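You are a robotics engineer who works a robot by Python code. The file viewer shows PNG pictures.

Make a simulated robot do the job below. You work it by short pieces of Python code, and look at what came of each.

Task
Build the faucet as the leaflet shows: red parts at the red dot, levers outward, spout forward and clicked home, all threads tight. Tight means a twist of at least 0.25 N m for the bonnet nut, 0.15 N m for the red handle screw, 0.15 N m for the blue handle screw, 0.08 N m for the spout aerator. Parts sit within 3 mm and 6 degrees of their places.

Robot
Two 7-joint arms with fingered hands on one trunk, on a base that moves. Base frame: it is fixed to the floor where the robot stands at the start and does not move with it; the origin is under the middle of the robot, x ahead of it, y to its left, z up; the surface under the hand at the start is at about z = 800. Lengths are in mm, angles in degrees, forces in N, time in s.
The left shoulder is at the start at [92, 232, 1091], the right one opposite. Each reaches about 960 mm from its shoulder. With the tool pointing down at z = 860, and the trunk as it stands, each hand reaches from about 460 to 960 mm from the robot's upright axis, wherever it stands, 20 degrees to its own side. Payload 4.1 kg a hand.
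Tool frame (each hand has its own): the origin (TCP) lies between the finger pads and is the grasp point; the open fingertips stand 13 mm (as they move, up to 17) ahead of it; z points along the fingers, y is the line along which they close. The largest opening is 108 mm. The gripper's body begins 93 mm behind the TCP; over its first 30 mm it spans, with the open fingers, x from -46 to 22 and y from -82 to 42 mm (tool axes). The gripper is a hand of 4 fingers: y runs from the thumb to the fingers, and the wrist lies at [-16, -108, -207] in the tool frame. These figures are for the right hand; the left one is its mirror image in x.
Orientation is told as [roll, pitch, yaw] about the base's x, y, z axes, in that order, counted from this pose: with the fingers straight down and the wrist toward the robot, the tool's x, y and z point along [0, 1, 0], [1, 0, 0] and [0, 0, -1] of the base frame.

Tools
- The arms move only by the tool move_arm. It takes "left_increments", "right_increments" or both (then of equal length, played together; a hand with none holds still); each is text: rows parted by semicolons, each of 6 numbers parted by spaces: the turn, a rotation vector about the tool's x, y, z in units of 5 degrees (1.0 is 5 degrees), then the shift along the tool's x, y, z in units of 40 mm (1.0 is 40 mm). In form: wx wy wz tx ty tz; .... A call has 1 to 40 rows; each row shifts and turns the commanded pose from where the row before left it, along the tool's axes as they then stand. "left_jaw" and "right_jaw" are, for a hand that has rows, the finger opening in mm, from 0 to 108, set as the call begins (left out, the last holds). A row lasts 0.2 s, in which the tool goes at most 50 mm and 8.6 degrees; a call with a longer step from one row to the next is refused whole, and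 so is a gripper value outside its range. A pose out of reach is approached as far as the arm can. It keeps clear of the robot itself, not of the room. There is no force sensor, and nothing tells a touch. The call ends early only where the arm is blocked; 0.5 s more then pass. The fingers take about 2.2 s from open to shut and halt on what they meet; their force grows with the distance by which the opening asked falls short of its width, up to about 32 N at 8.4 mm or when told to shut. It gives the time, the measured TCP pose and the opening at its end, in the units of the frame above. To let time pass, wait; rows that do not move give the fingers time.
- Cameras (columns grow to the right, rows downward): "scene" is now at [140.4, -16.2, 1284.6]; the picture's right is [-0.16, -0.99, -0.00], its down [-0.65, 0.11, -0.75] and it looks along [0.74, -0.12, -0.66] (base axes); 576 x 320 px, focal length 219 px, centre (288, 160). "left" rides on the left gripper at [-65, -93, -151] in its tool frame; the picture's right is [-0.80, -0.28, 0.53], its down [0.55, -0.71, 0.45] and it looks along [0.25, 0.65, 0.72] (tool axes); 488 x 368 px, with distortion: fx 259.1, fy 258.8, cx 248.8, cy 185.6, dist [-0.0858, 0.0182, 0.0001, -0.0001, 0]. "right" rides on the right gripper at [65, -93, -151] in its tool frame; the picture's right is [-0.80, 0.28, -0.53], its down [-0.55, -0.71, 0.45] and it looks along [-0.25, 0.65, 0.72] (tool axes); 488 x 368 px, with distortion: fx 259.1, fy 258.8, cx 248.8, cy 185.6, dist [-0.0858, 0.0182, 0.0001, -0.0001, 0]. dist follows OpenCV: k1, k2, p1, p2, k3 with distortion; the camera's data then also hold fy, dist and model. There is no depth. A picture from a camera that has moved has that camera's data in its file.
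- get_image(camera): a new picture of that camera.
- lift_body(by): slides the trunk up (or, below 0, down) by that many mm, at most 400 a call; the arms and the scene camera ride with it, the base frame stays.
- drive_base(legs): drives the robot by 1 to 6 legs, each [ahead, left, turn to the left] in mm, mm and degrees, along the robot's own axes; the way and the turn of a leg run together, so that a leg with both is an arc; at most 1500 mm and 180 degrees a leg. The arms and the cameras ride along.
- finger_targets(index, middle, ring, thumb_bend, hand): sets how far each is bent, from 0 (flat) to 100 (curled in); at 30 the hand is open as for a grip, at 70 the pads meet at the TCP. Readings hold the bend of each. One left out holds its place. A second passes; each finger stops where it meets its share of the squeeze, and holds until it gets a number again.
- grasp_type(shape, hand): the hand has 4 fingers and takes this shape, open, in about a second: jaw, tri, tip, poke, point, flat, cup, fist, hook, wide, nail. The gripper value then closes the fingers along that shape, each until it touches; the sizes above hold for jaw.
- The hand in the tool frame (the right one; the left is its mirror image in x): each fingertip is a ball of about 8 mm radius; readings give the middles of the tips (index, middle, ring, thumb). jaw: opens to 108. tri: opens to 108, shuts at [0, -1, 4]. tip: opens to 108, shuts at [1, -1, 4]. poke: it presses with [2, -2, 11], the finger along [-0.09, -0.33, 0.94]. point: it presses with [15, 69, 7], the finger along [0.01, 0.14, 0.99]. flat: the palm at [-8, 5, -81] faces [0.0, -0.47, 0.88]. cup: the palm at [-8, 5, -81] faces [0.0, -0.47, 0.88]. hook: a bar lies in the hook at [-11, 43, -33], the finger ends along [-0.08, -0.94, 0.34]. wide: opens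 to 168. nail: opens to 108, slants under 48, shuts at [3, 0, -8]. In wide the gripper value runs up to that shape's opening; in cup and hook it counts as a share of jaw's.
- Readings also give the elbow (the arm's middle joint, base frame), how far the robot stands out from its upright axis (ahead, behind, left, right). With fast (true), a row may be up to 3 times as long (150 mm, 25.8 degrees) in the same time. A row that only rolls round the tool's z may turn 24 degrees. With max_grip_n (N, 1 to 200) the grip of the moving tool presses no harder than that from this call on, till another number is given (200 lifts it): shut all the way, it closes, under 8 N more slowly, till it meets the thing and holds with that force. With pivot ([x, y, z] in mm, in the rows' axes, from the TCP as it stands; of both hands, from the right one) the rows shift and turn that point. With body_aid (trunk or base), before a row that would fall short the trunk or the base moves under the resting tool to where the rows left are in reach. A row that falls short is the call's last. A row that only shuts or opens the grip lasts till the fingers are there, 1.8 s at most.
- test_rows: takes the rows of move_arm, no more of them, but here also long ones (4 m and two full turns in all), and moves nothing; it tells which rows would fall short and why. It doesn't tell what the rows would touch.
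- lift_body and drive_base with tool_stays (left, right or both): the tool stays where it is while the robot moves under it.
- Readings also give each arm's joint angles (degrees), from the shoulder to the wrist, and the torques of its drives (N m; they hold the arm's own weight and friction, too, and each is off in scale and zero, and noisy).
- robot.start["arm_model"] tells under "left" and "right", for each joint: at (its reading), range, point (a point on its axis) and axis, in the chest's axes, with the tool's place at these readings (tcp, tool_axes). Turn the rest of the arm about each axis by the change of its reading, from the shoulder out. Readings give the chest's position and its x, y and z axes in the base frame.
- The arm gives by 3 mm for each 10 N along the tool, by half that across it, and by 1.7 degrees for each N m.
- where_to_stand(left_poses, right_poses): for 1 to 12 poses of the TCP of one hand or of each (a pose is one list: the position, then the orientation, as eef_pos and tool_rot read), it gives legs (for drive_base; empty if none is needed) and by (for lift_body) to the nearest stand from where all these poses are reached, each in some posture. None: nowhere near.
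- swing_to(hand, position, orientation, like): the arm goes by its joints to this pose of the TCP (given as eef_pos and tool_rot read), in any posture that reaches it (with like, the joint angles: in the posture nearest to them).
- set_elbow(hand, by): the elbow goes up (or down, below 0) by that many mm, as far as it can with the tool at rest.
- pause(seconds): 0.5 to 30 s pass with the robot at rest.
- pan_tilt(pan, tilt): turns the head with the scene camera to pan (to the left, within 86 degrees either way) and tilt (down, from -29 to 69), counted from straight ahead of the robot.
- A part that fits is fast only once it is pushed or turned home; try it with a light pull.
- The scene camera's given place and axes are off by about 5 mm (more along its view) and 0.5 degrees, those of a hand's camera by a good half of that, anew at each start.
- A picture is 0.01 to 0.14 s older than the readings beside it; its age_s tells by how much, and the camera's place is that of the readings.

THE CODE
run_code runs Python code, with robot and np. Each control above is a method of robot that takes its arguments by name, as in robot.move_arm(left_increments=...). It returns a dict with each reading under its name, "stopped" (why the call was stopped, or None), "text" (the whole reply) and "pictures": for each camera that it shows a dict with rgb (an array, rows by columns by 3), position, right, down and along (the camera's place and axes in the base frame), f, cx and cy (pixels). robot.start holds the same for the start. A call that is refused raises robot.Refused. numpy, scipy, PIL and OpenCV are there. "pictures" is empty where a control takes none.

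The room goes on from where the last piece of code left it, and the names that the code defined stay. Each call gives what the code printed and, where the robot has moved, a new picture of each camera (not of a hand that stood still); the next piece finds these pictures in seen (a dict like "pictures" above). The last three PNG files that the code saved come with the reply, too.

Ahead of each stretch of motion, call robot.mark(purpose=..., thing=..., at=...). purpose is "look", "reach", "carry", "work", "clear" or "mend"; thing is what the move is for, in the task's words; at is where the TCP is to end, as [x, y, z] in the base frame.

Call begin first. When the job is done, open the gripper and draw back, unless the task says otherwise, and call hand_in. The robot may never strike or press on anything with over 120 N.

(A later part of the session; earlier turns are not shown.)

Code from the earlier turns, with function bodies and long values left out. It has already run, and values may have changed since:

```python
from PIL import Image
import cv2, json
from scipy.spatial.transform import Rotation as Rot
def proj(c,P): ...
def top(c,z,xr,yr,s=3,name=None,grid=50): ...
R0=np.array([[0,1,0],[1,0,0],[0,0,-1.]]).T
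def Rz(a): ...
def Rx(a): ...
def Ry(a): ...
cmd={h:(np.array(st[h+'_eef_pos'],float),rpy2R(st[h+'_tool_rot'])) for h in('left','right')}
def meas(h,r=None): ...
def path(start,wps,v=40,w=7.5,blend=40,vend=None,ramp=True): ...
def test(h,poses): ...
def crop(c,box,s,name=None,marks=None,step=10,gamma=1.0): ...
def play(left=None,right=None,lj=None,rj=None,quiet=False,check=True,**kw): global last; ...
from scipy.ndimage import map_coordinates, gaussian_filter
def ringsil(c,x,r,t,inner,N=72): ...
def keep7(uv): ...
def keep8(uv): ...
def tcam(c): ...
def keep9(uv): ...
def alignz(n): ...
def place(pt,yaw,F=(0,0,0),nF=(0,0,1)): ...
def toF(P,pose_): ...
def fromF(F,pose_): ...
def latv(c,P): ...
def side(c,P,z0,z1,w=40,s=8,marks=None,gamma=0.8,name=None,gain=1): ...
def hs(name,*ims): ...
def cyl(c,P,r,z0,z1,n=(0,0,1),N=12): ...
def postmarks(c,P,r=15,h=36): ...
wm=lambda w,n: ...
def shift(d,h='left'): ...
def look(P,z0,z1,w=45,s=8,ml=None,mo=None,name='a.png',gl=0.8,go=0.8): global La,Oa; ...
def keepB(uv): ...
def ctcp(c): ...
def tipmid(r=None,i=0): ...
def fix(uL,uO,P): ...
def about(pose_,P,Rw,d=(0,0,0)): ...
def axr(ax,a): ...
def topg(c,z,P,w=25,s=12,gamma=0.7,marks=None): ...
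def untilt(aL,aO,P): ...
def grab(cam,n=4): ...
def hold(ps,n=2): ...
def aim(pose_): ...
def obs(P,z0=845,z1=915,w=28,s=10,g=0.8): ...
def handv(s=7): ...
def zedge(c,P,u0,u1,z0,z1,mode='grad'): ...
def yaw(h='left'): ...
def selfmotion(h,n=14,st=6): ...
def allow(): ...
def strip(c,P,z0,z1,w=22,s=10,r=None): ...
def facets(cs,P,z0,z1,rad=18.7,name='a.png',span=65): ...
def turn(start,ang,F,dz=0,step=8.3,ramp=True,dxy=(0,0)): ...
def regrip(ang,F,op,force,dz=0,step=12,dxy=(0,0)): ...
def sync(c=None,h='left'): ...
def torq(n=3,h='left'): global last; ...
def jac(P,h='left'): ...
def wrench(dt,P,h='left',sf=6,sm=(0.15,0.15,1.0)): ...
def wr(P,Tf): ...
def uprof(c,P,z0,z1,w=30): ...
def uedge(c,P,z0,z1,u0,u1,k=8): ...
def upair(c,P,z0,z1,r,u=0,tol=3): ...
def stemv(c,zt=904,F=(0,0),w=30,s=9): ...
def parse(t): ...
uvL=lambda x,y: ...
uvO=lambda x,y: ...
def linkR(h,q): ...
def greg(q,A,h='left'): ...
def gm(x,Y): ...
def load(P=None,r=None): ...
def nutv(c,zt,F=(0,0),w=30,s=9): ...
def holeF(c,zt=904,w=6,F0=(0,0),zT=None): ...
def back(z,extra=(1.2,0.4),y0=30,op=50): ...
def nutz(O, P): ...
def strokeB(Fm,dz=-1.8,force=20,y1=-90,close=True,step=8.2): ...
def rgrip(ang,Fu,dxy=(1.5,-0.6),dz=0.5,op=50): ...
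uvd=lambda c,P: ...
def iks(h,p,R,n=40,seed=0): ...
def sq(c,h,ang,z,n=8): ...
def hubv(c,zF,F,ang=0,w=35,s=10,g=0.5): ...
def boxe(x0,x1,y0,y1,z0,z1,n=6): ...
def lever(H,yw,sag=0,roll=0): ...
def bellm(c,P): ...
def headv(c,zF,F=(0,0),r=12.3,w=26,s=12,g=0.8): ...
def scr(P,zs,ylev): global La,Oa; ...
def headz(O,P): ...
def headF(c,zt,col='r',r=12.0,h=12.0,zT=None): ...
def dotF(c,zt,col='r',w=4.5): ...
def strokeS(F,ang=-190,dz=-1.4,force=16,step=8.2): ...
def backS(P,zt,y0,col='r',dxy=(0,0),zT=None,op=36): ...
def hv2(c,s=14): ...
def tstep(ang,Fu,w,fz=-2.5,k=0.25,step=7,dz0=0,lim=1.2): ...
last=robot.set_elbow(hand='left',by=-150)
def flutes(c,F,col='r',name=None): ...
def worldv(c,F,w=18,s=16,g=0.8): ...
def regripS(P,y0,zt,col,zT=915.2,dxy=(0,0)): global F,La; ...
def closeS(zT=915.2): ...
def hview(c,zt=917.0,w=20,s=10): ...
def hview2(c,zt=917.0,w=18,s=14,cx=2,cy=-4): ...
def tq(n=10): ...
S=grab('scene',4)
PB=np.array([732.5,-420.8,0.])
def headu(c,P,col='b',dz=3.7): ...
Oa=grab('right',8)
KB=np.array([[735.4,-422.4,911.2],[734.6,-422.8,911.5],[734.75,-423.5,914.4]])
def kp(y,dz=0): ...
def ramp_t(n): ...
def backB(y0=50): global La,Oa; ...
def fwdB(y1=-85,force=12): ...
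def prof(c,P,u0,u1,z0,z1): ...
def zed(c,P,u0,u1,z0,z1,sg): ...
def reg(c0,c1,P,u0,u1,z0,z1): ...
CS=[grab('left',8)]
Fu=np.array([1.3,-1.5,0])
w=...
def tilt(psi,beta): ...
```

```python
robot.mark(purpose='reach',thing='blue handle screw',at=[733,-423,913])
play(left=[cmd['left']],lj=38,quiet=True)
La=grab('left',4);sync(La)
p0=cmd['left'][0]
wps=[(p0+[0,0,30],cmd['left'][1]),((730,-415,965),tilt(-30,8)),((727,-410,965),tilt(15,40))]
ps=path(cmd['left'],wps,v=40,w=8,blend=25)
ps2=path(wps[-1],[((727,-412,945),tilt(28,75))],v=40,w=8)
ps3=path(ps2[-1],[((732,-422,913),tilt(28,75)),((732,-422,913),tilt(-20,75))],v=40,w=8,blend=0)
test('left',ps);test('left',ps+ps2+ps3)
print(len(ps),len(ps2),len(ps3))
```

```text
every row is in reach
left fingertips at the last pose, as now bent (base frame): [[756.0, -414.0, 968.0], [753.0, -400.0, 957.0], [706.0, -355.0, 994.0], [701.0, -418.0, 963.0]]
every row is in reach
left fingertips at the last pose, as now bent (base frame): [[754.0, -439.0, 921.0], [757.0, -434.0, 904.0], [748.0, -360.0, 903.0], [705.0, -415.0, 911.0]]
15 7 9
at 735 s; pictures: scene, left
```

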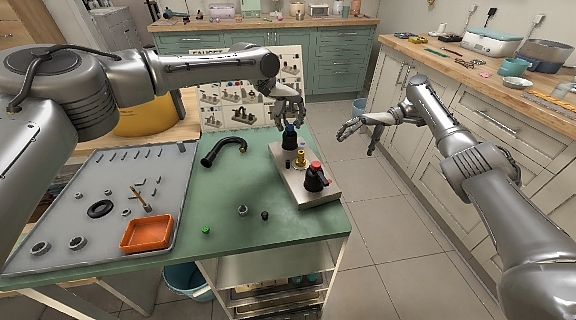

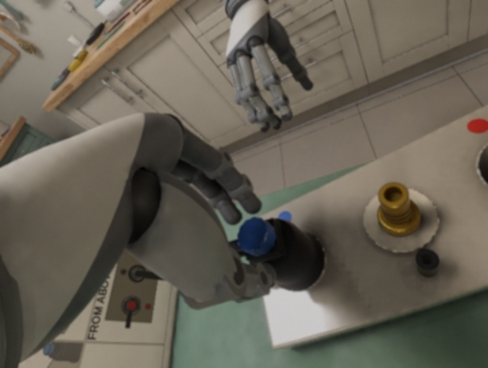

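```python
r=play(left=ps);print(r['left_elbow'])
r=robot.grasp_type(shape='tip',hand='left');last=r;print(r['left_fingertips'],r['left_bend'])
r=play(left=hold(ps2,1),lj=40);print(r['left_elbow'],r['left_fingertips'],r['left_bend'])
La=grab('left',8);Oa=grab('right',8)
hs('a.png',side(Oa,PB,860,990,90,5,None,0.7),crop(La,(160,130,380,350),3))
```

```text
left t 738.5 pos [ 727.6 -410.2  967.6] rot [-40.2, 0.3, 14.4] err [ 0.6 -0.2  2.6] [-0.27  0.24 -0.6 ] open 38.7 q [ 106   38 -105  102   42  -42  148] 
[447.4, 5.4, 1217.6]
[[0.1, 60.3, 3.1], [9.4, -4.6, -48.1], [26.8, -8.5, -60.5], [6.7, -61.3, 2.8]] [30.0, 91.0, 95.0, 31.0]
left t 741.6 pos [ 728.  -410.7  945.6] rot [-75.0, 0.3, 27.1] err [1.  1.3 0.6] [-0.14  0.27 -0.9 ] open 37.4 q [ 63  31 -72 101  -8 -56 165] 
[430.9, 38.1, 944.0] [[0.6, 26.6, 4.8], [10.0, -3.7, -51.9], [26.8, -8.5, -60.5], [2.3, -27.9, 3.0]] [55.0, 93.0, 95.0, 56.0]
at 742 s; pictures: scene, left, a.png
```

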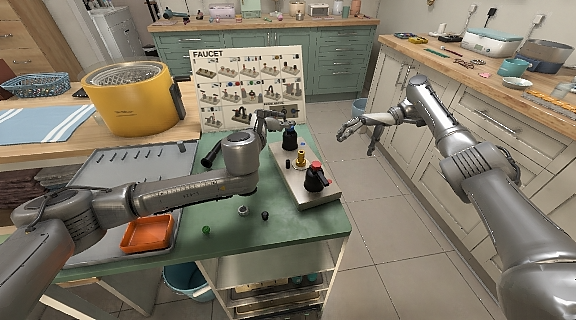

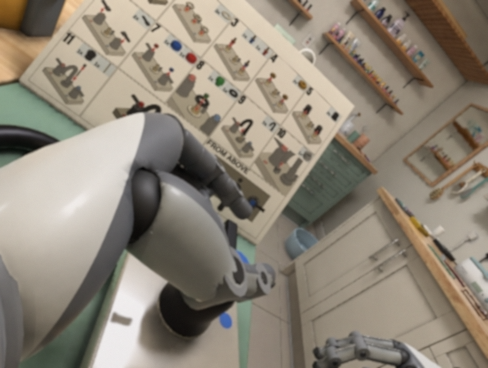

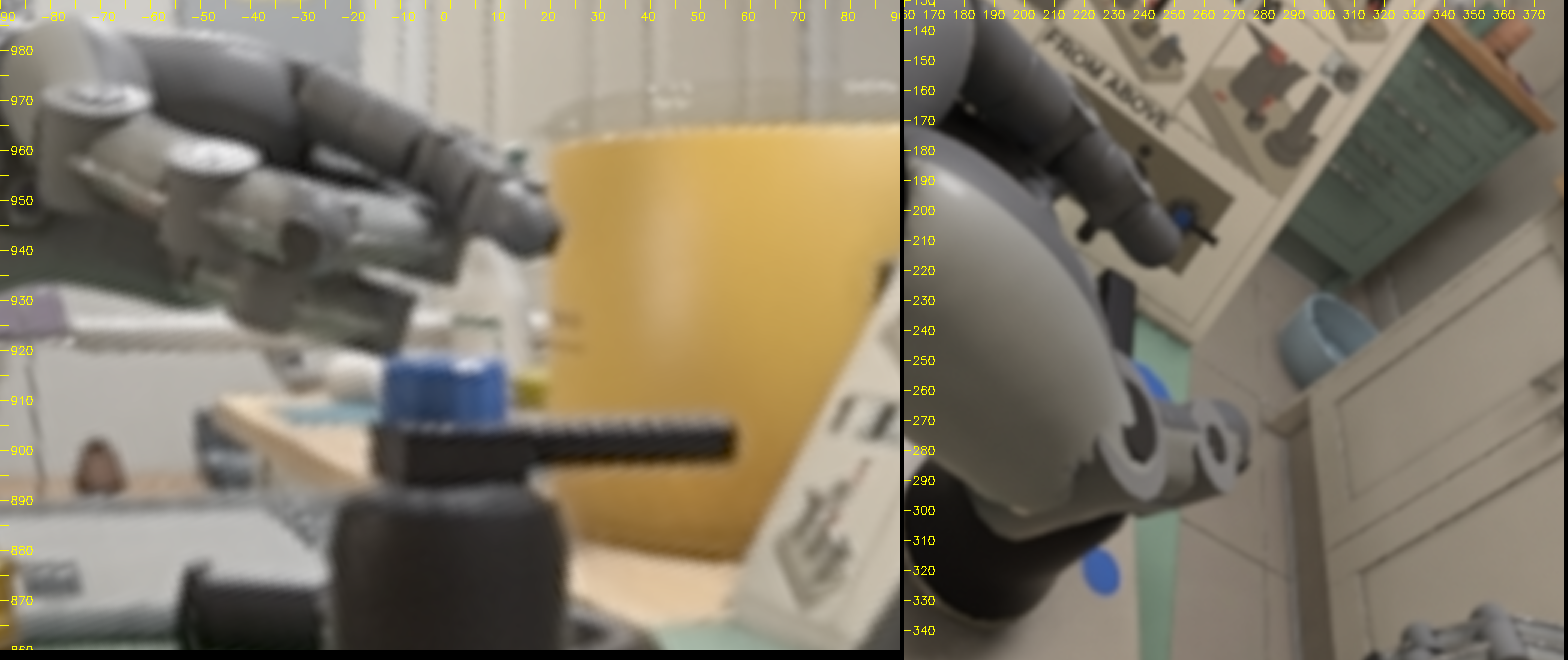

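```python
sync(La)
r=play(left=hold(path(cmd['left'],[((731.3,-422,921.5),tilt(18,75))],v=14,w=4),1));print(r['left_elbow'],r['left_fingertips'],load())
La=grab('left',8);Oa=grab('right',8)
def tipsW(c=None):
    p,R=ctcp(c) if c else meas('left');return p+np.array(last['left_fingertips'])@R.T
print(tipsW(La))
hs('a.png',side(Oa,PB,880,950,50,8,None,0.7),top(La,916,(690,780),(-465,-375),6,grid=20))
```

```text
left t 743.0 pos [ 733.  -423.   921.9] rot [-75.0, 0.5, 17.2] err [ 1.7 -1.   0.4] [-0.15  0.48 -0.8 ] open 37.5 q [ 57  29 -65  96  -5 -40 154] 
[416.1, 35.8, 907.7] [[0.6, 26.6, 4.8], [10.0, -3.7, -51.9], [26.8, -8.5, -60.5], [2.3, -27.9, 3.0]] [-0.58  0.08  0.47 -0.07  0.05  0.04]
[[ 759.19 -420.26  919.4 ]
 [ 713.44 -374.49  925.21]
 [ 705.04 -363.83  911.24]
 [ 706.46 -434.21  918.6 ]]
at 743 s; pictures: scene, left, a.png
```

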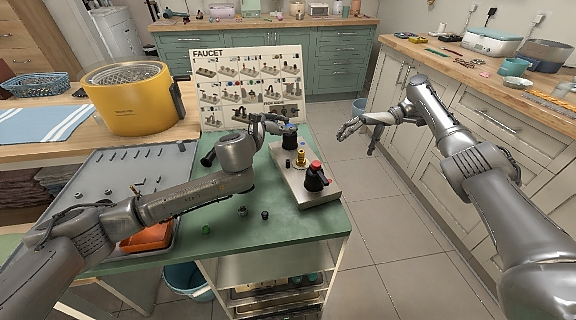

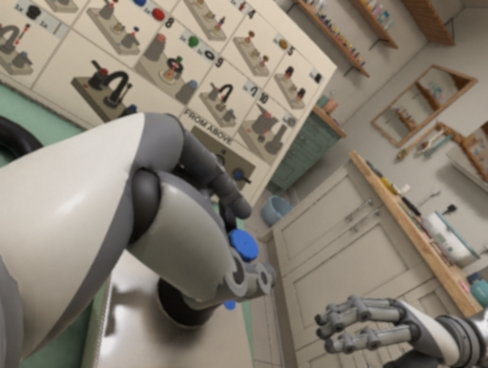

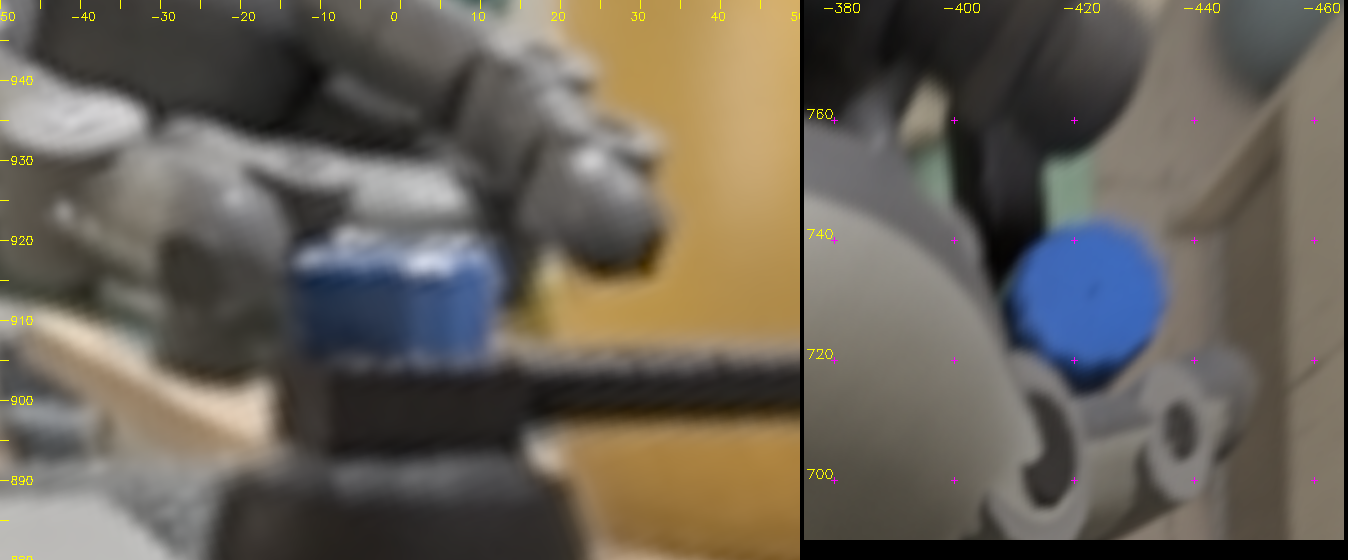

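```python
r=robot.set_elbow(hand='left',by=45);last=r;print(r['left_elbow'],r['left_joint angles'],r['left_eef_pos'],r['left_tool_rot'])
r=play(left=hold(path(cmd['left'],[shift((0,0,-7))],v=4,ramp=False),1),lj=34);print(r['left_elbow'],r['left_fingertips'],load())
La=grab('left',8);Oa=grab('right',8);print(tipsW(La))
hs('a.png',side(Oa,PB,880,950,50,8,None,0.7),top(La,916,(690,780),(-465,-375),6,grid=20))
```

```text
[431.8, 51.9, 953.6] [64.3, 33.3, -74.8, 95.0, -9.9, -38.7, 168.5] [732.7, -423.4, 921.9] [-75.0, 0.5, 17.3]
left t 744.8 pos [ 732.8 -423.7  914.6] rot [-75.1, 0.5, 17.1] err [ 1.5 -1.7  0.1] [-0.25  0.45 -0.9 ] open 32.9 q [ 62  32 -72  95 -10 -38 165] 
[424.4, 45.5, 935.2] [[-0.1, 23.7, 5.0], [10.0, -3.7, -51.9], [26.8, -8.5, -60.5], [2.3, -25.6, 3.6]] [-0.15 -0.65  0.1  -0.11 -0.    0.01]
[[ 756.26 -421.67  913.34]
 [ 713.15 -374.71  918.52]
 [ 704.73 -364.07  904.56]
 [ 708.56 -434.31  911.79]]
at 745 s; pictures: scene, left, a.png
```

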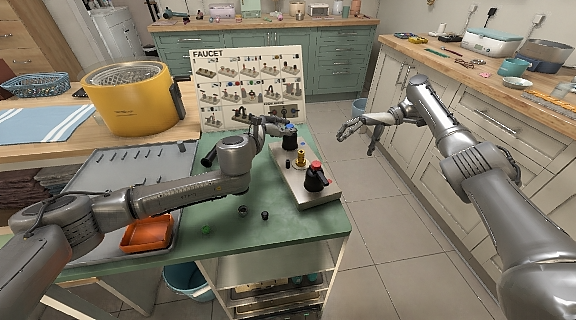

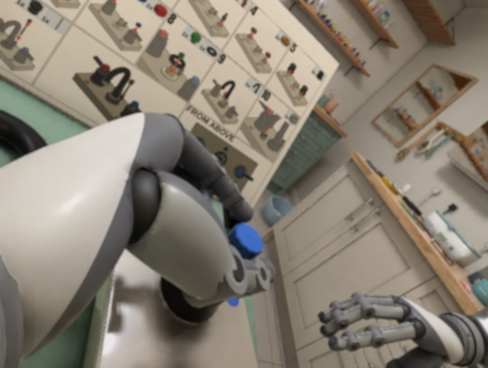

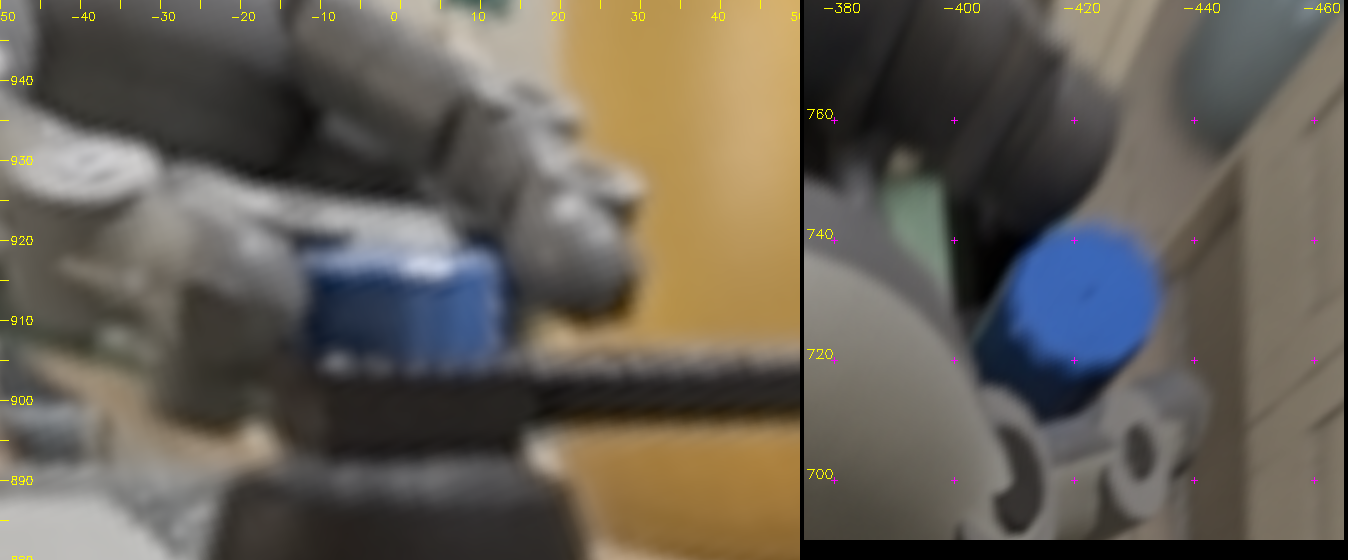

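```python
def tilt(psi,beta,rho=0): return Rz(psi)@Ry(rho)@Rx(-beta)@R0
robot.mark(purpose='work',thing='blue handle screw',at=[732,-423,912])
r=play(left=hold([(cmd['left'][0]+[-0.3,1.0,-2.2],tilt(18,75,2.5))],1));w0=load()
r=play(left=hold([cmd['left']],1),lj=0,max_grip_n=200);play(left=[cmd['left']],quiet=True);print(last['left_opening'],last['left_fingertips'],load(),last['left_joint torques'])
La=grab('left',8);Oa=grab('right',8);print(tipsW(La));CS=[La];OS=[Oa]
hs('a.png',side(Oa,PB,880,950,50,8,None,0.7),top(La,916,(690,780),(-465,-375),6,grid=20))
```

```text
left t 745.3 pos [ 730.6 -423.2  913.7] rot [-75.1, 2.7, 17.2] err [-0.4 -2.2  1.4] [-0.16  0.16 -0.8 ] open 33.3 q [ 61  32 -71  95  -7 -39 163] 
left t 746.7 pos [ 731.5 -423.6  910.9] rot [-75.0, 2.8, 17.2] err [ 0.5 -2.6 -1.4] [-0.09  0.29 -0.8 ] open 20.0 q [ 61  32 -71  95  -7 -39 163] 
18.7 [[-0.8, 15.1, 3.9], [9.0, -3.7, -62.0], [27.6, -6.2, -69.9], [-0.2, -17.8, 0.9]] [-1.44  1.96  0.31 -0.09  0.05  0.11] [28.56, 4.88, 11.6, 3.88, -1.25, -0.14, -0.1]
[[ 745.94 -425.36  911.31]
 [ 708.9  -367.47  919.7 ]
 [ 702.18 -356.53  903.9 ]
 [ 713.63 -432.07  913.  ]]
at 747 s; pictures: scene, left, a.png
```

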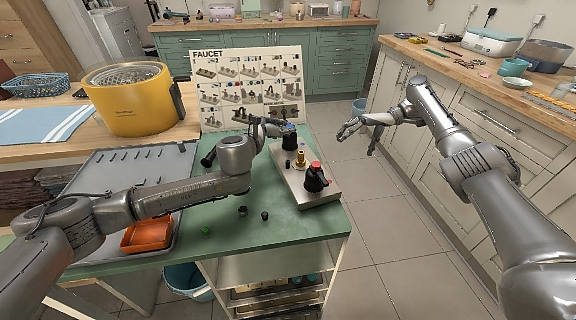

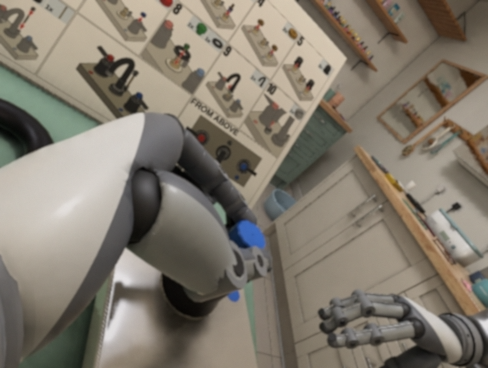

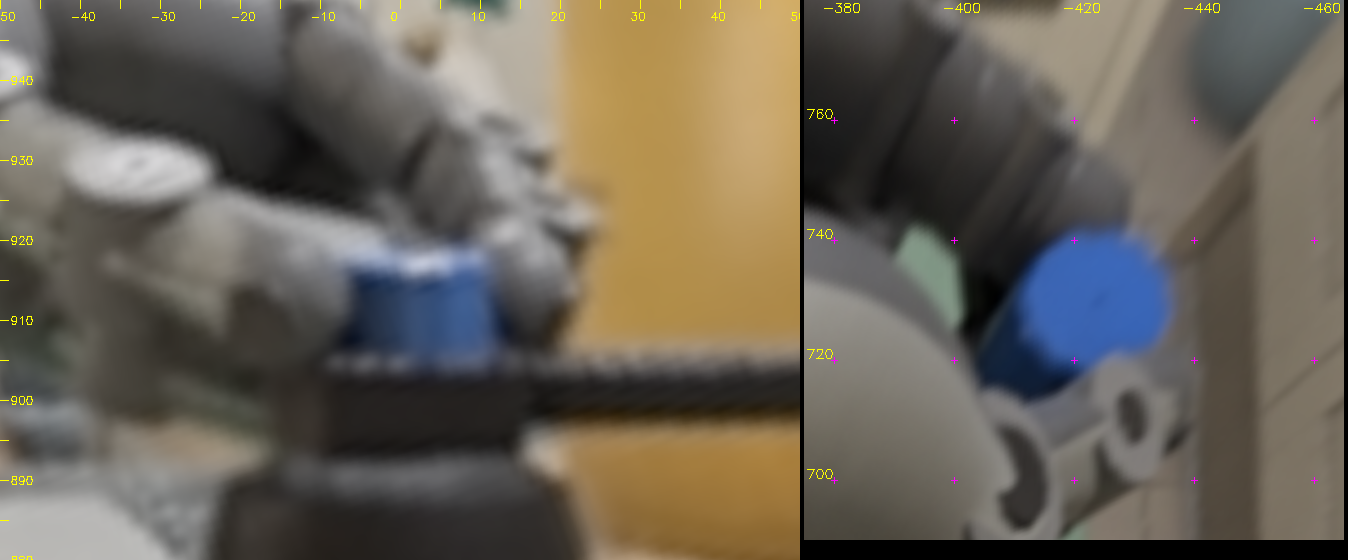

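```python
def sstep(ang,w,Fp=(0.6,0.9),k=0.2,lim=1.0,step=5):
    p,R=cmd['left'];W=p+Rz(yaw())@np.r_[Fp,0];d=np.clip(-k*w[:3],-lim,lim)*[1,1,0.6];n=int(np.ceil(abs(ang)/step))
    r=play(left=hold([about(cmd['left'],W,Rz(ang*(i+1)/n),d*(i+1)/n) for i in range(n)],1),quiet=True);w=load()
    print('yaw %.0f'%yaw(),r['left_tool_rot'],r['left_eef_pos'],'load',w,'open',r['left_opening'],r['left_fingertips'][0],r['left_fingertips'][3],np.round(r['left_joint angles']),r['left_elbow']);return w
def wv(c,P,zt=916.0,w=18,s=11,enh=False):
    xs=(np.arange(2*w*s)+0.5)/s-w;X,Y=np.meshgrid(P[0]-xs,P[1]-xs,indexing='ij')
    uv=proj(c,np.stack([X,Y,np.full_like(X,zt)],-1)).astype(np.float32)-0.5
    g=cv2.remap(np.asarray(c['rgb'],np.float32),uv[...,0],uv[...,1],cv2.INTER_CUBIC)
    return np.clip(g*1.3,0,255).astype(np.uint8)
w=load()
for i in range(3):
    w=sstep(-10,w);CS.append(grab('left',8));OS.append(grab('right',8))
    if np.hypot(*w[:2])>7:break
hs('a.png',*[wv(c,(731,-423)) for c in CS]);hs('b.png',*[side(c,PB,898,926,22,9,None,0.7) for c in OS])
```

```text
yaw 8 [-75.1, 2.6, 7.4] [731.1, -424.2, 912.0] load [ 0.81  2.6  -0.53 -0.11  0.08 -0.2 ] open 18.5 [-0.8, 15.1, 3.9] [0.1, -16.9, 1.2] [ 60.  32. -68.  92.   2. -25. 152.] [420.9, 52.7, 928.0]
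yaw -2 [-75.0, 2.9, -2.8] [730.6, -424.7, 912.0] load [ 2.3   1.96 -0.26 -0.05  0.25 -0.7 ] open 18.5 [-0.8, 15.1, 3.9] [0.1, -16.9, 1.2] [ 64.  35. -72.  88.  14. -11. 143.] [433.0, 59.1, 959.1]
yaw -12 [-75.2, 2.7, -12.6] [730.5, -425.0, 911.5] load [ 0.46  2.72  1.01 -0.16  0.18 -0.37] open 18.5 [-1.0, 15.4, 4.2] [0.1, -16.9, 1.2] [ 71.  36. -82.  81.  21.   6. 142.] [444.0, 53.1, 1000.8]
at 751 s; pictures: scene, left, a.png, b.png
```

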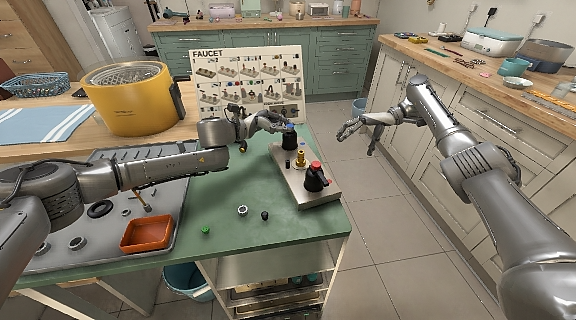

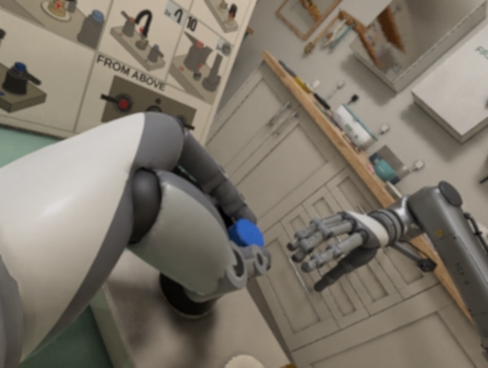

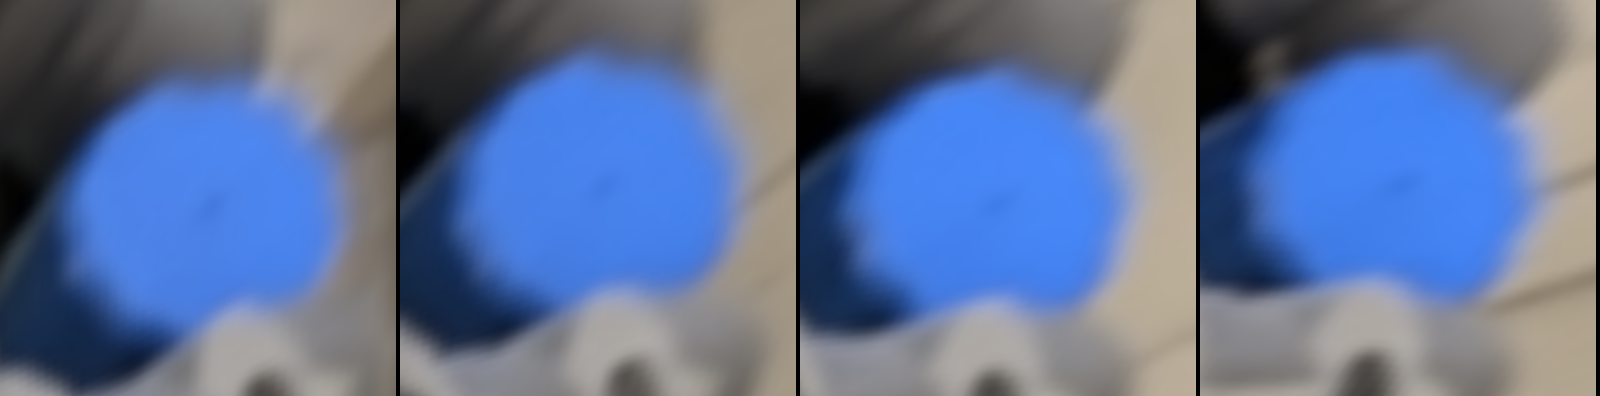

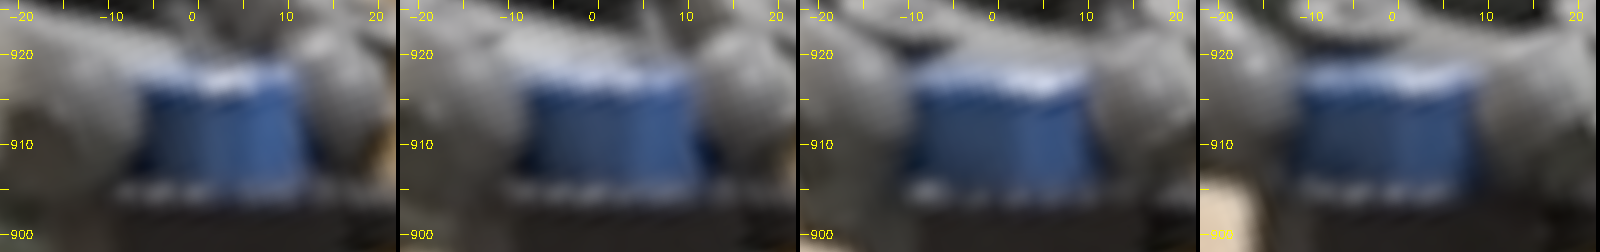

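```python
def bl(c,box=(224,214,272,256),s=8):
    im=crop(c,box,s,step=0).astype(np.float32);k=(im[...,2]-im[...,0]);k=np.clip(k/np.percentile(k,97),0,1)
    return np.repeat((255*k)[...,None],3,2).astype(np.uint8)
Image.fromarray(np.vstack([np.hstack([crop(c,(224,214,272,256),8,step=0) for c in CS]),np.hstack([bl(c) for c in CS])])).save('a.png')
facets(OS,(732,-422.3,0),903,920,12,'b.png')
```

```text
at 751 s; pictures: a.png, b.png
```

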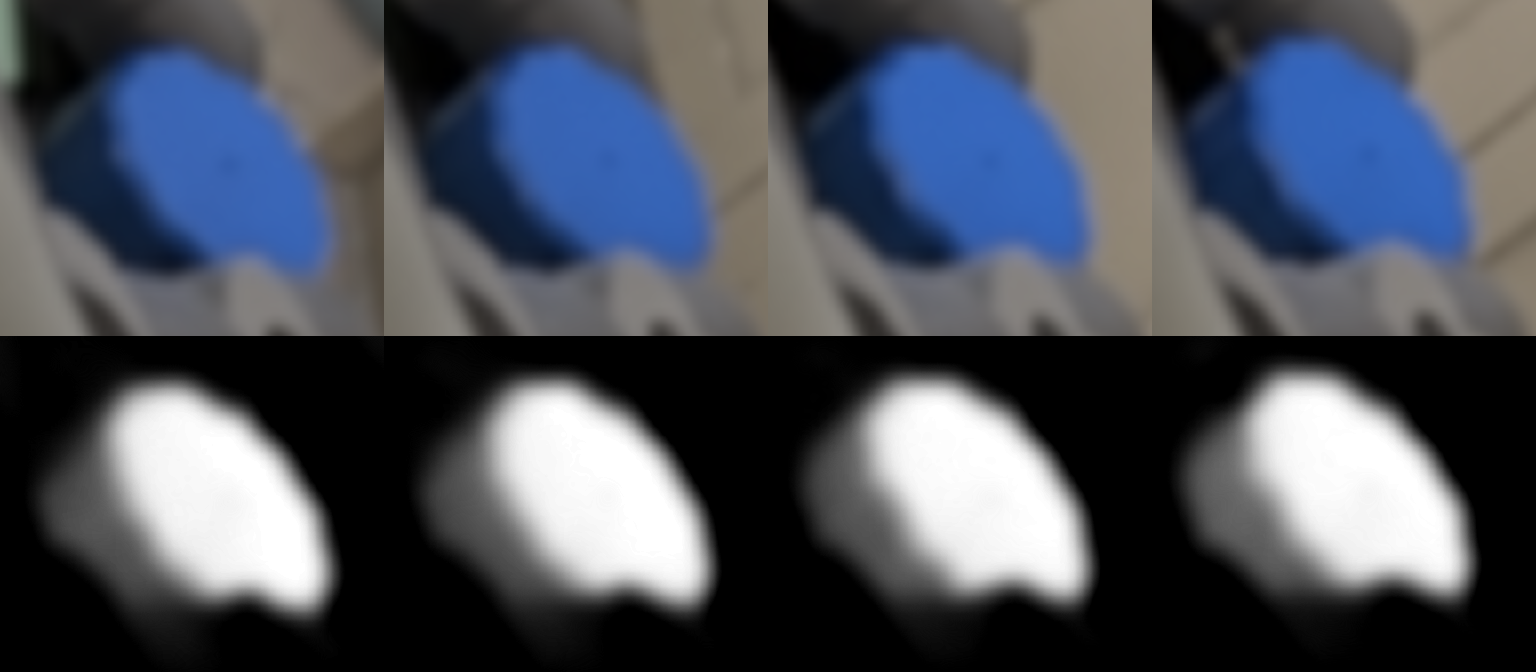

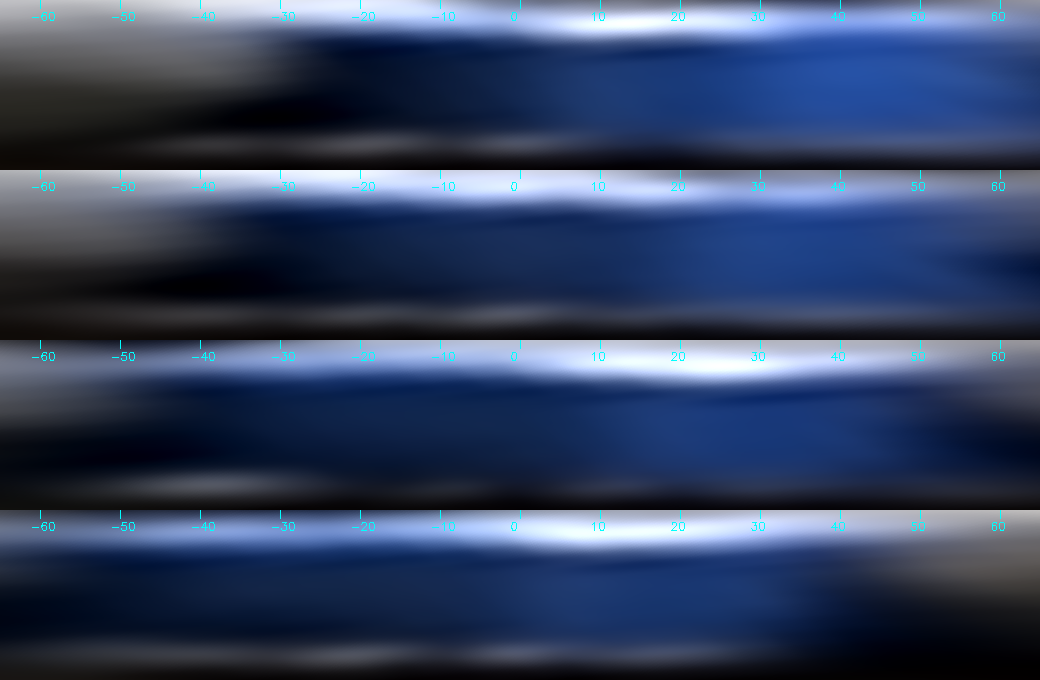

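```python
for i in range(2):
    w=sstep(-10,w);CS.append(grab('left',8));OS.append(grab('right',8))
    if np.hypot(*w[:2])>7:break
facets(OS[-3:],(732,-422.3,0),903,920,12,'b.png');hs('a.png',*[side(c,PB,893,930,28,8,None,0.7) for c in OS[-3:]])
```

```text
yaw -22 [-75.5, 2.7, -22.8] [730.3, -425.3, 911.5] load [ 2.45  1.16  2.4  -0.3   0.13 -0.37] open 18.5 [-1.2, 14.3, 3.5] [0.1, -16.9, 1.2] [ 78.  34. -94.  70.  24.  25. 144.] [461.3, 27.0, 1036.2]
yaw -32 [-74.9, 2.2, -32.0] [728.9, -426.3, 912.5] load [-0.38  1.93 -1.83 -0.64  0.08  0.38] open 19.1 [-1.7, 16.4, 3.7] [0.1, -16.9, 1.2] [  82.   28. -102.   56.   24.   43.  147.] [468.0, -9.9, 1041.1]
at 753 s; pictures: scene, left, b.png, a.png
```

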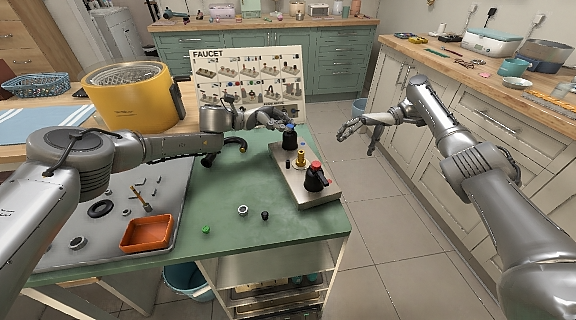

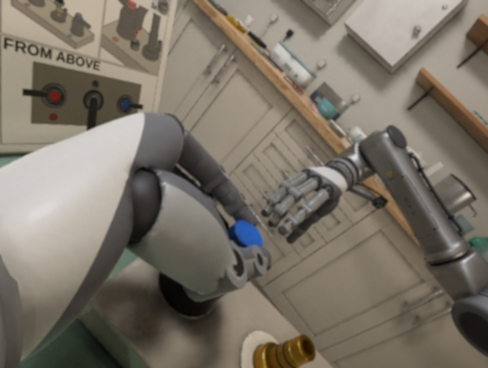

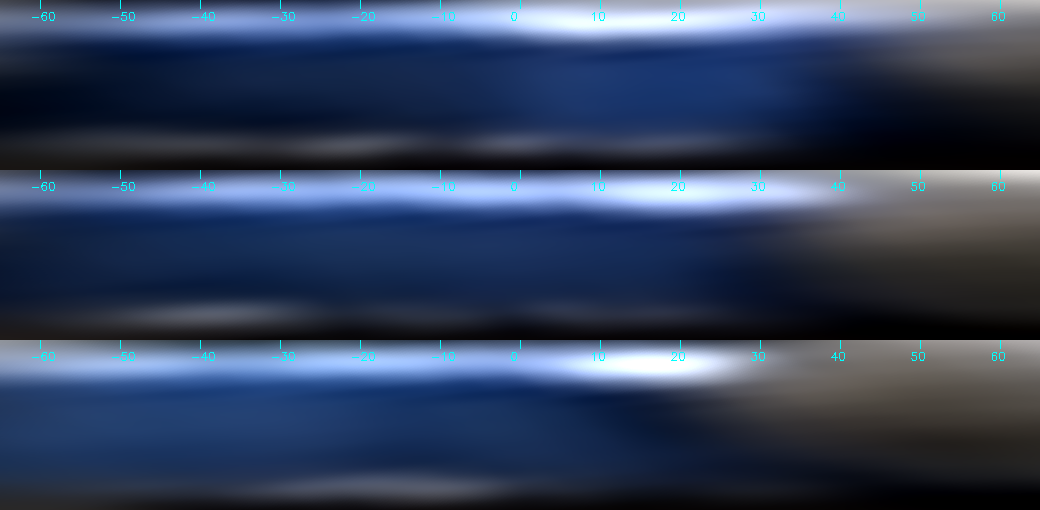

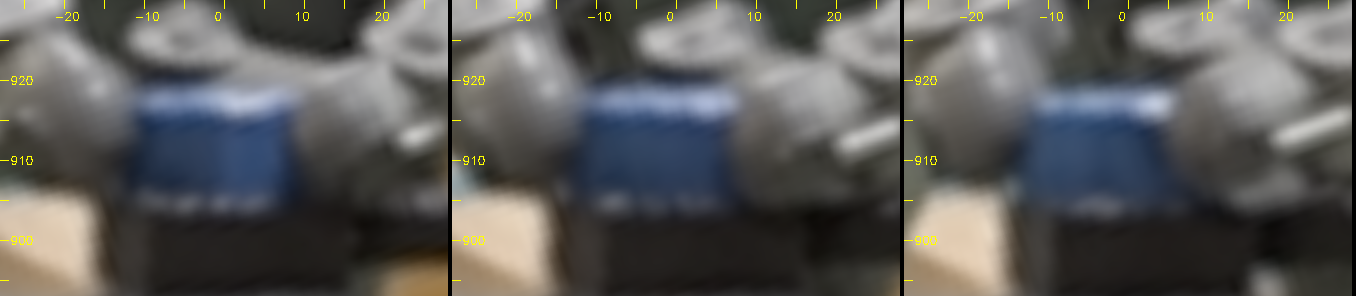

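```python
def phase(c,P,zt,col='b',plot=False):
    def chan(X,Y):
        uv=proj(c,np.stack([X,Y,np.full_like(X,zt)],-1)).astype(np.float32)-0.5
        g=cv2.remap(np.asarray(c['rgb'],np.float32),uv[...,0],uv[...,1],cv2.INTER_CUBIC)
        return g[...,2]-g[...,0] if col=='b' else g[...,0]-g[...,2]
    xs=np.arange(-22,22,0.25);X,Y=np.meshgrid(xs+P[0],xs+P[1],indexing='ij');k=chan(X,Y);m=k>0.6*np.percentile(k,92);C=np.array([X[m].mean(),Y[m].mean()])
    th=np.radians(np.arange(0,360,2.));rs=np.arange(6,18,0.1)
    for it in range(3):
        k=chan(C[0]+rs[None]*np.cos(th)[:,None],C[1]+rs[None]*np.sin(th)[:,None])
        d=-np.gradient(gaussian_filter(k,(0,2)),axis=1);i=d.argmax(1);wd=np.where((abs(rs[None]-rs[i][:,None])<2.2)&(d>0.3*d.max(1,keepdims=True)),d,0);r=(wd*rs).sum(1)/wd.sum(1)
        A=np.c_[np.ones_like(th),np.cos(th),np.sin(th)];ok=np.ones(len(th),bool)
        for j in range(4):
            x=np.linalg.lstsq(A[ok],r[ok],rcond=None)[0];ok=abs(r-A@x)<1.0
        C=C+x[1:]
    res=r-gaussian_filter(r,6,mode='wrap');ok=np.convolve(np.r_[ok[-4:],ok,ok[:4]],np.ones(9),'valid')>8.5
    z=(np.clip(res,-.5,.5)[ok]*np.exp(12j*th[ok])).mean()*2
    return round(float(np.degrees(np.angle(z))/12%30),1),round(float(abs(z)),3),C.round(1),round(float(x[0]),1),int(ok.sum())
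for c in CS:
    A=ctcp(c)[1]@R0.T;y=np.degrees(np.arctan2(A[1,0],A[0,0]));ph=phase(c,(731,-423),916.0);print(round(y,1),ph,'in hand',round((ph[0]-y)%30,1))
```

```text
17.0 (21.2, 0.076, array([ 729.8, -423.4]), 12.2, 139) in hand 4.2
7.2 (8.8, 0.064, array([ 731.7, -423. ]), 12.3, 115) in hand 1.6
-2.9 (27.2, 0.102, array([ 730.6, -422.1]), 12.2, 117) in hand 0.1
-12.8 (18.1, 0.082, array([ 732.3, -422.7]), 12.2, 95) in hand 0.9
-22.9 (3.2, 0.099, array([ 731. , -423.3]), 12.5, 125) in hand 26.1
-32.2 (27.4, 0.049, array([ 731.4, -423. ]), 12.4, 99) in hand 29.6
at 753 s; pictures: none, as the robot has not moved
```

```python
def hyaw(c):
    A=ctcp(c)[1]@R0.T;return np.degrees(np.arctan2(A[1,0],A[0,0]))
def sback(goal,op=33,up=2.0):
    play(left=[cmd['left']],lj=op,quiet=True)
    s=cmd['left'];ang=np.degrees(Rot.from_matrix(goal[1]@s[1].T).magnitude());rv=Rot.from_matrix(goal[1]@s[1].T).as_rotvec()
    ps=[(s[0]+(goal[0]-s[0])*k+[0,0,up*np.sin(np.pi*k)],Rot.from_rotvec(rv*k).as_matrix()@s[1]) for k in ramp_t(int(np.ceil(ang/8))+1)]
    r=play(left=hold(ps,1));print(r['left_elbow'],load())
print(cmd['left'][0],CS[0]['cmd'][0])
G0=(CS[0]['cmd'][0]+[0,-0.5,0],tilt(20,75,2.5))
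sback(G0)
La=grab('left',8);Oa=grab('right',8);print(tipsW(La),phase(La,(731,-423),916.0))
hs('a.png',side(Oa,PB,880,950,50,8,None,0.7),top(La,916,(690,780),(-465,-375),6,grid=20))
```

```text
[ 729.39 -422.49  911.95] [ 731.  -421.   912.3]
time_s: 758.0
left_eef_pos: [733.0, -422.2, 918.6]
left_tool_rot: [-74.9, 2.1, 19.4]
left_opening: 34.7
left_shape: tip
left_bend: [58.0, 93.0, 95.0, 58.0]
left_fingertips: [[-0.9, 23.3, 4.6], [9.7, -3.7, -50.7], [27.7, -8.4, -59.6], [1.8, -24.7, 3.1]]
left_joint angles: [55.5, 27.5, -62.2, 96.6, -4.0, -43.1, 151.1]
left_joint torques: [29.72, 3.95, 10.07, 4.99, -1.33, 0.47, -0.14]
left_elbow: [411.2, 29.1, 893.8]
right_eef_pos: [705.8, -652.5, 826.7]
right_tool_rot: [20.3, -25.1, 69.9]
right_opening: 107.8
right_shape: jaw
right_bend: [30.0, 30.0, 30.0, 30.0]
right_fingertips: [[8.9, 60.8, 3.9], [-10.2, 61.7, 3.5], [-28.5, 62.5, 0.1], [-7.2, -60.6, 2.2]]
right_joint angles: [57.9, 44.8, -16.8, 40.6, 112.0, -99.5, -63.5]
right_joint torques: [28.36, 11.77, 5.41, 6.07, 0.59, 0.12, 0.09]
right_elbow: [393.2, -747.1, 980.4]
left joints allow a turn about the tool's z of: [360.0, -120.0]
trunk travel left (down, up): [-575.0, 365.0]
robot x, y, heading: [-1.2, -301.2, -0.4]
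stands out: [781.0, 289.0, 404.0, 591.0]
chest position: [4.0, -305.0, 1068.8]
chest axes: [[1.0, -0.0033, -0.0044], [0.0033, 1.0, 0.0016], [0.0044, -0.0016, 1.0]]
head pan, tilt: [-9.5, 40.9]
stopped in row 9 (left hand): the arm was blocked; the commanded pose is now the measured one
left t 758.0 pos [ 733.  -422.2  918.6] rot [-74.9, 2.1, 19.4] err [ 2.  -0.7  6.3] [ 0.23 -0.34 -0.6 ] open 34.7 q [ 56  28 -62  97  -4 -43 151] STOP stopped in row 9 (left hand): the arm was blocked; the commanded pose is now the measured one
Traceback (most recent call last):
  File "code249", line 10, in <module>
    sback(G0)
    ~~~~~^^^^
  File "code249", line 7, in sback
    r=play(left=hold(ps,1));print(r['left_elbow'],load())
  File "code18", line 24, in play
    raise RuntimeError('stopped')
RuntimeError: stopped
at 758 s; pictures: scene, left
```

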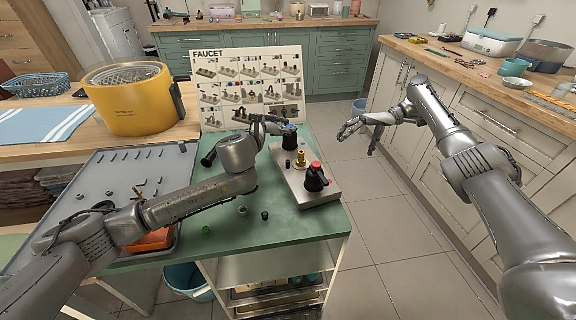

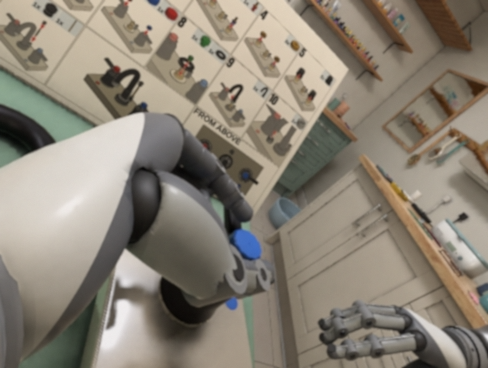

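```python
robot.mark(purpose='mend',thing='blue handle screw',at=[733,-422,918])
print(load())
r=robot.set_elbow(hand='left',by=60);last=r;print(r['left_elbow'],r['left_joint angles'],r['left_eef_pos'],r['left_tool_rot'],load())
S1=grab('scene',8)
hs('a.png',crop(S,(90,170,210,270),6),crop(S1,(90,170,210,270),6))
```

```text
[ 1.17  0.01 -0.04 -0.13  0.07 -0.41]
[432.1, 49.1, 956.2] [64.9, 33.2, -75.5, 96.0, -8.4, -41.8, 169.7] [733.5, -422.3, 919.9] [-75.0, 2.1, 19.5] [-1.13  1.58  0.4  -0.05  0.18 -0.28]
at 759 s; pictures: scene, a.png
```

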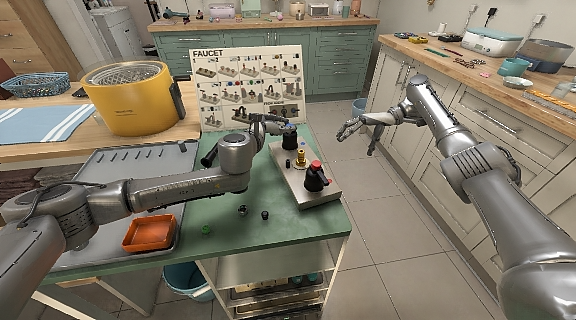

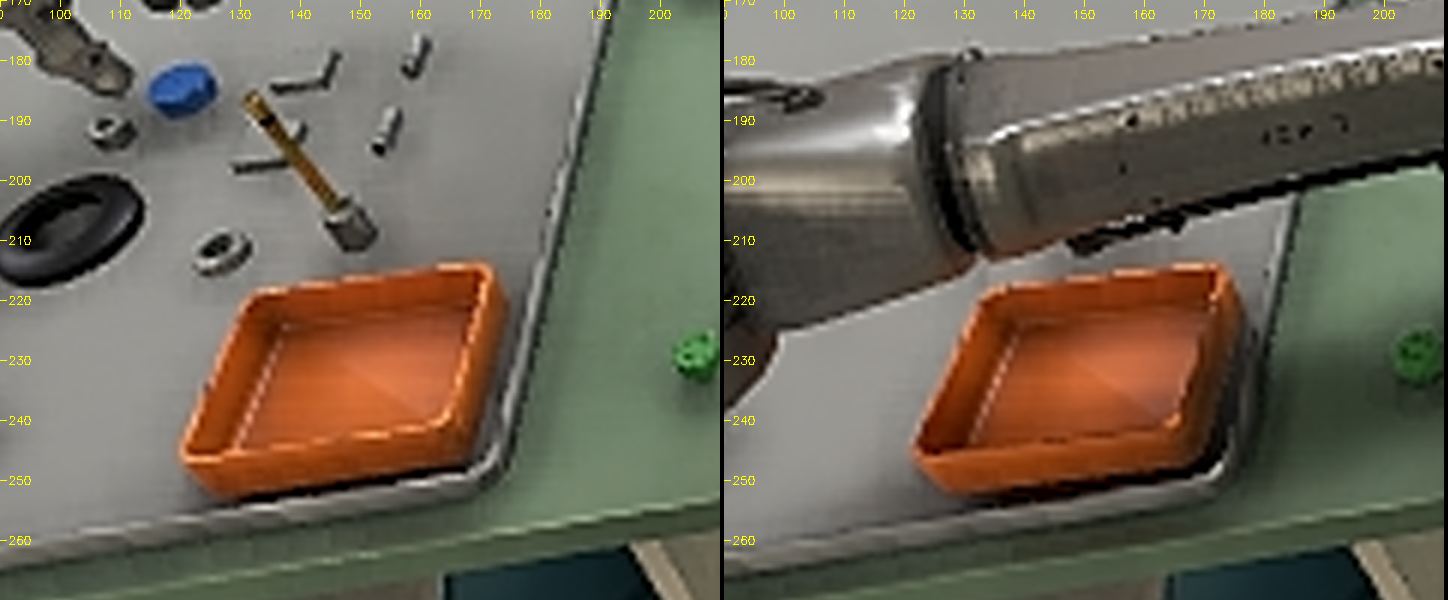

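```python
robot.mark(purpose='work',thing='blue handle screw',at=[731,-423,912])
cmd['left']=(meas('left')[0],tilt(20,75,2.5) @ np.eye(3) if False else meas('left')[1])
r=play(left=hold(path(cmd['left'],[(cmd['left'][0]+[-2.0,-0.8,-7.3],Rz(-2)@cmd['left'][1])],v=4,ramp=False),1));print(r['left_elbow'],load())
La=grab('left',8);Oa=grab('right',8);print(tipsW(La),phase(La,(731,-423),916.0),hyaw(La))
hs('a.png',side(Oa,PB,880,950,50,8,None,0.7),top(La,916,(690,780),(-465,-375),6,grid=20))
```

```text
left t 759.9 pos [ 731.9 -420.9  912.3] rot [-74.7, 2.2, 17.6] err [ 0.4  2.2 -0.3] [0.26 0.19 0.09] open 34.5 q [ 62  33 -73  96  -8 -39 165] 
[426.2, 50.6, 938.9] [-1.16  0.28 -0.27 -0.12 -0.01  0.19]
[[ 754.67 -419.    912.7 ]
 [ 712.36 -373.39  918.07]
 [ 703.37 -362.22  903.24]
 [ 708.16 -431.24  912.27]] (29.0, 0.14, array([ 731.8, -423.2]), 12.6, 153) 17.31572616532102
at 760 s; pictures: scene, left, a.png
```

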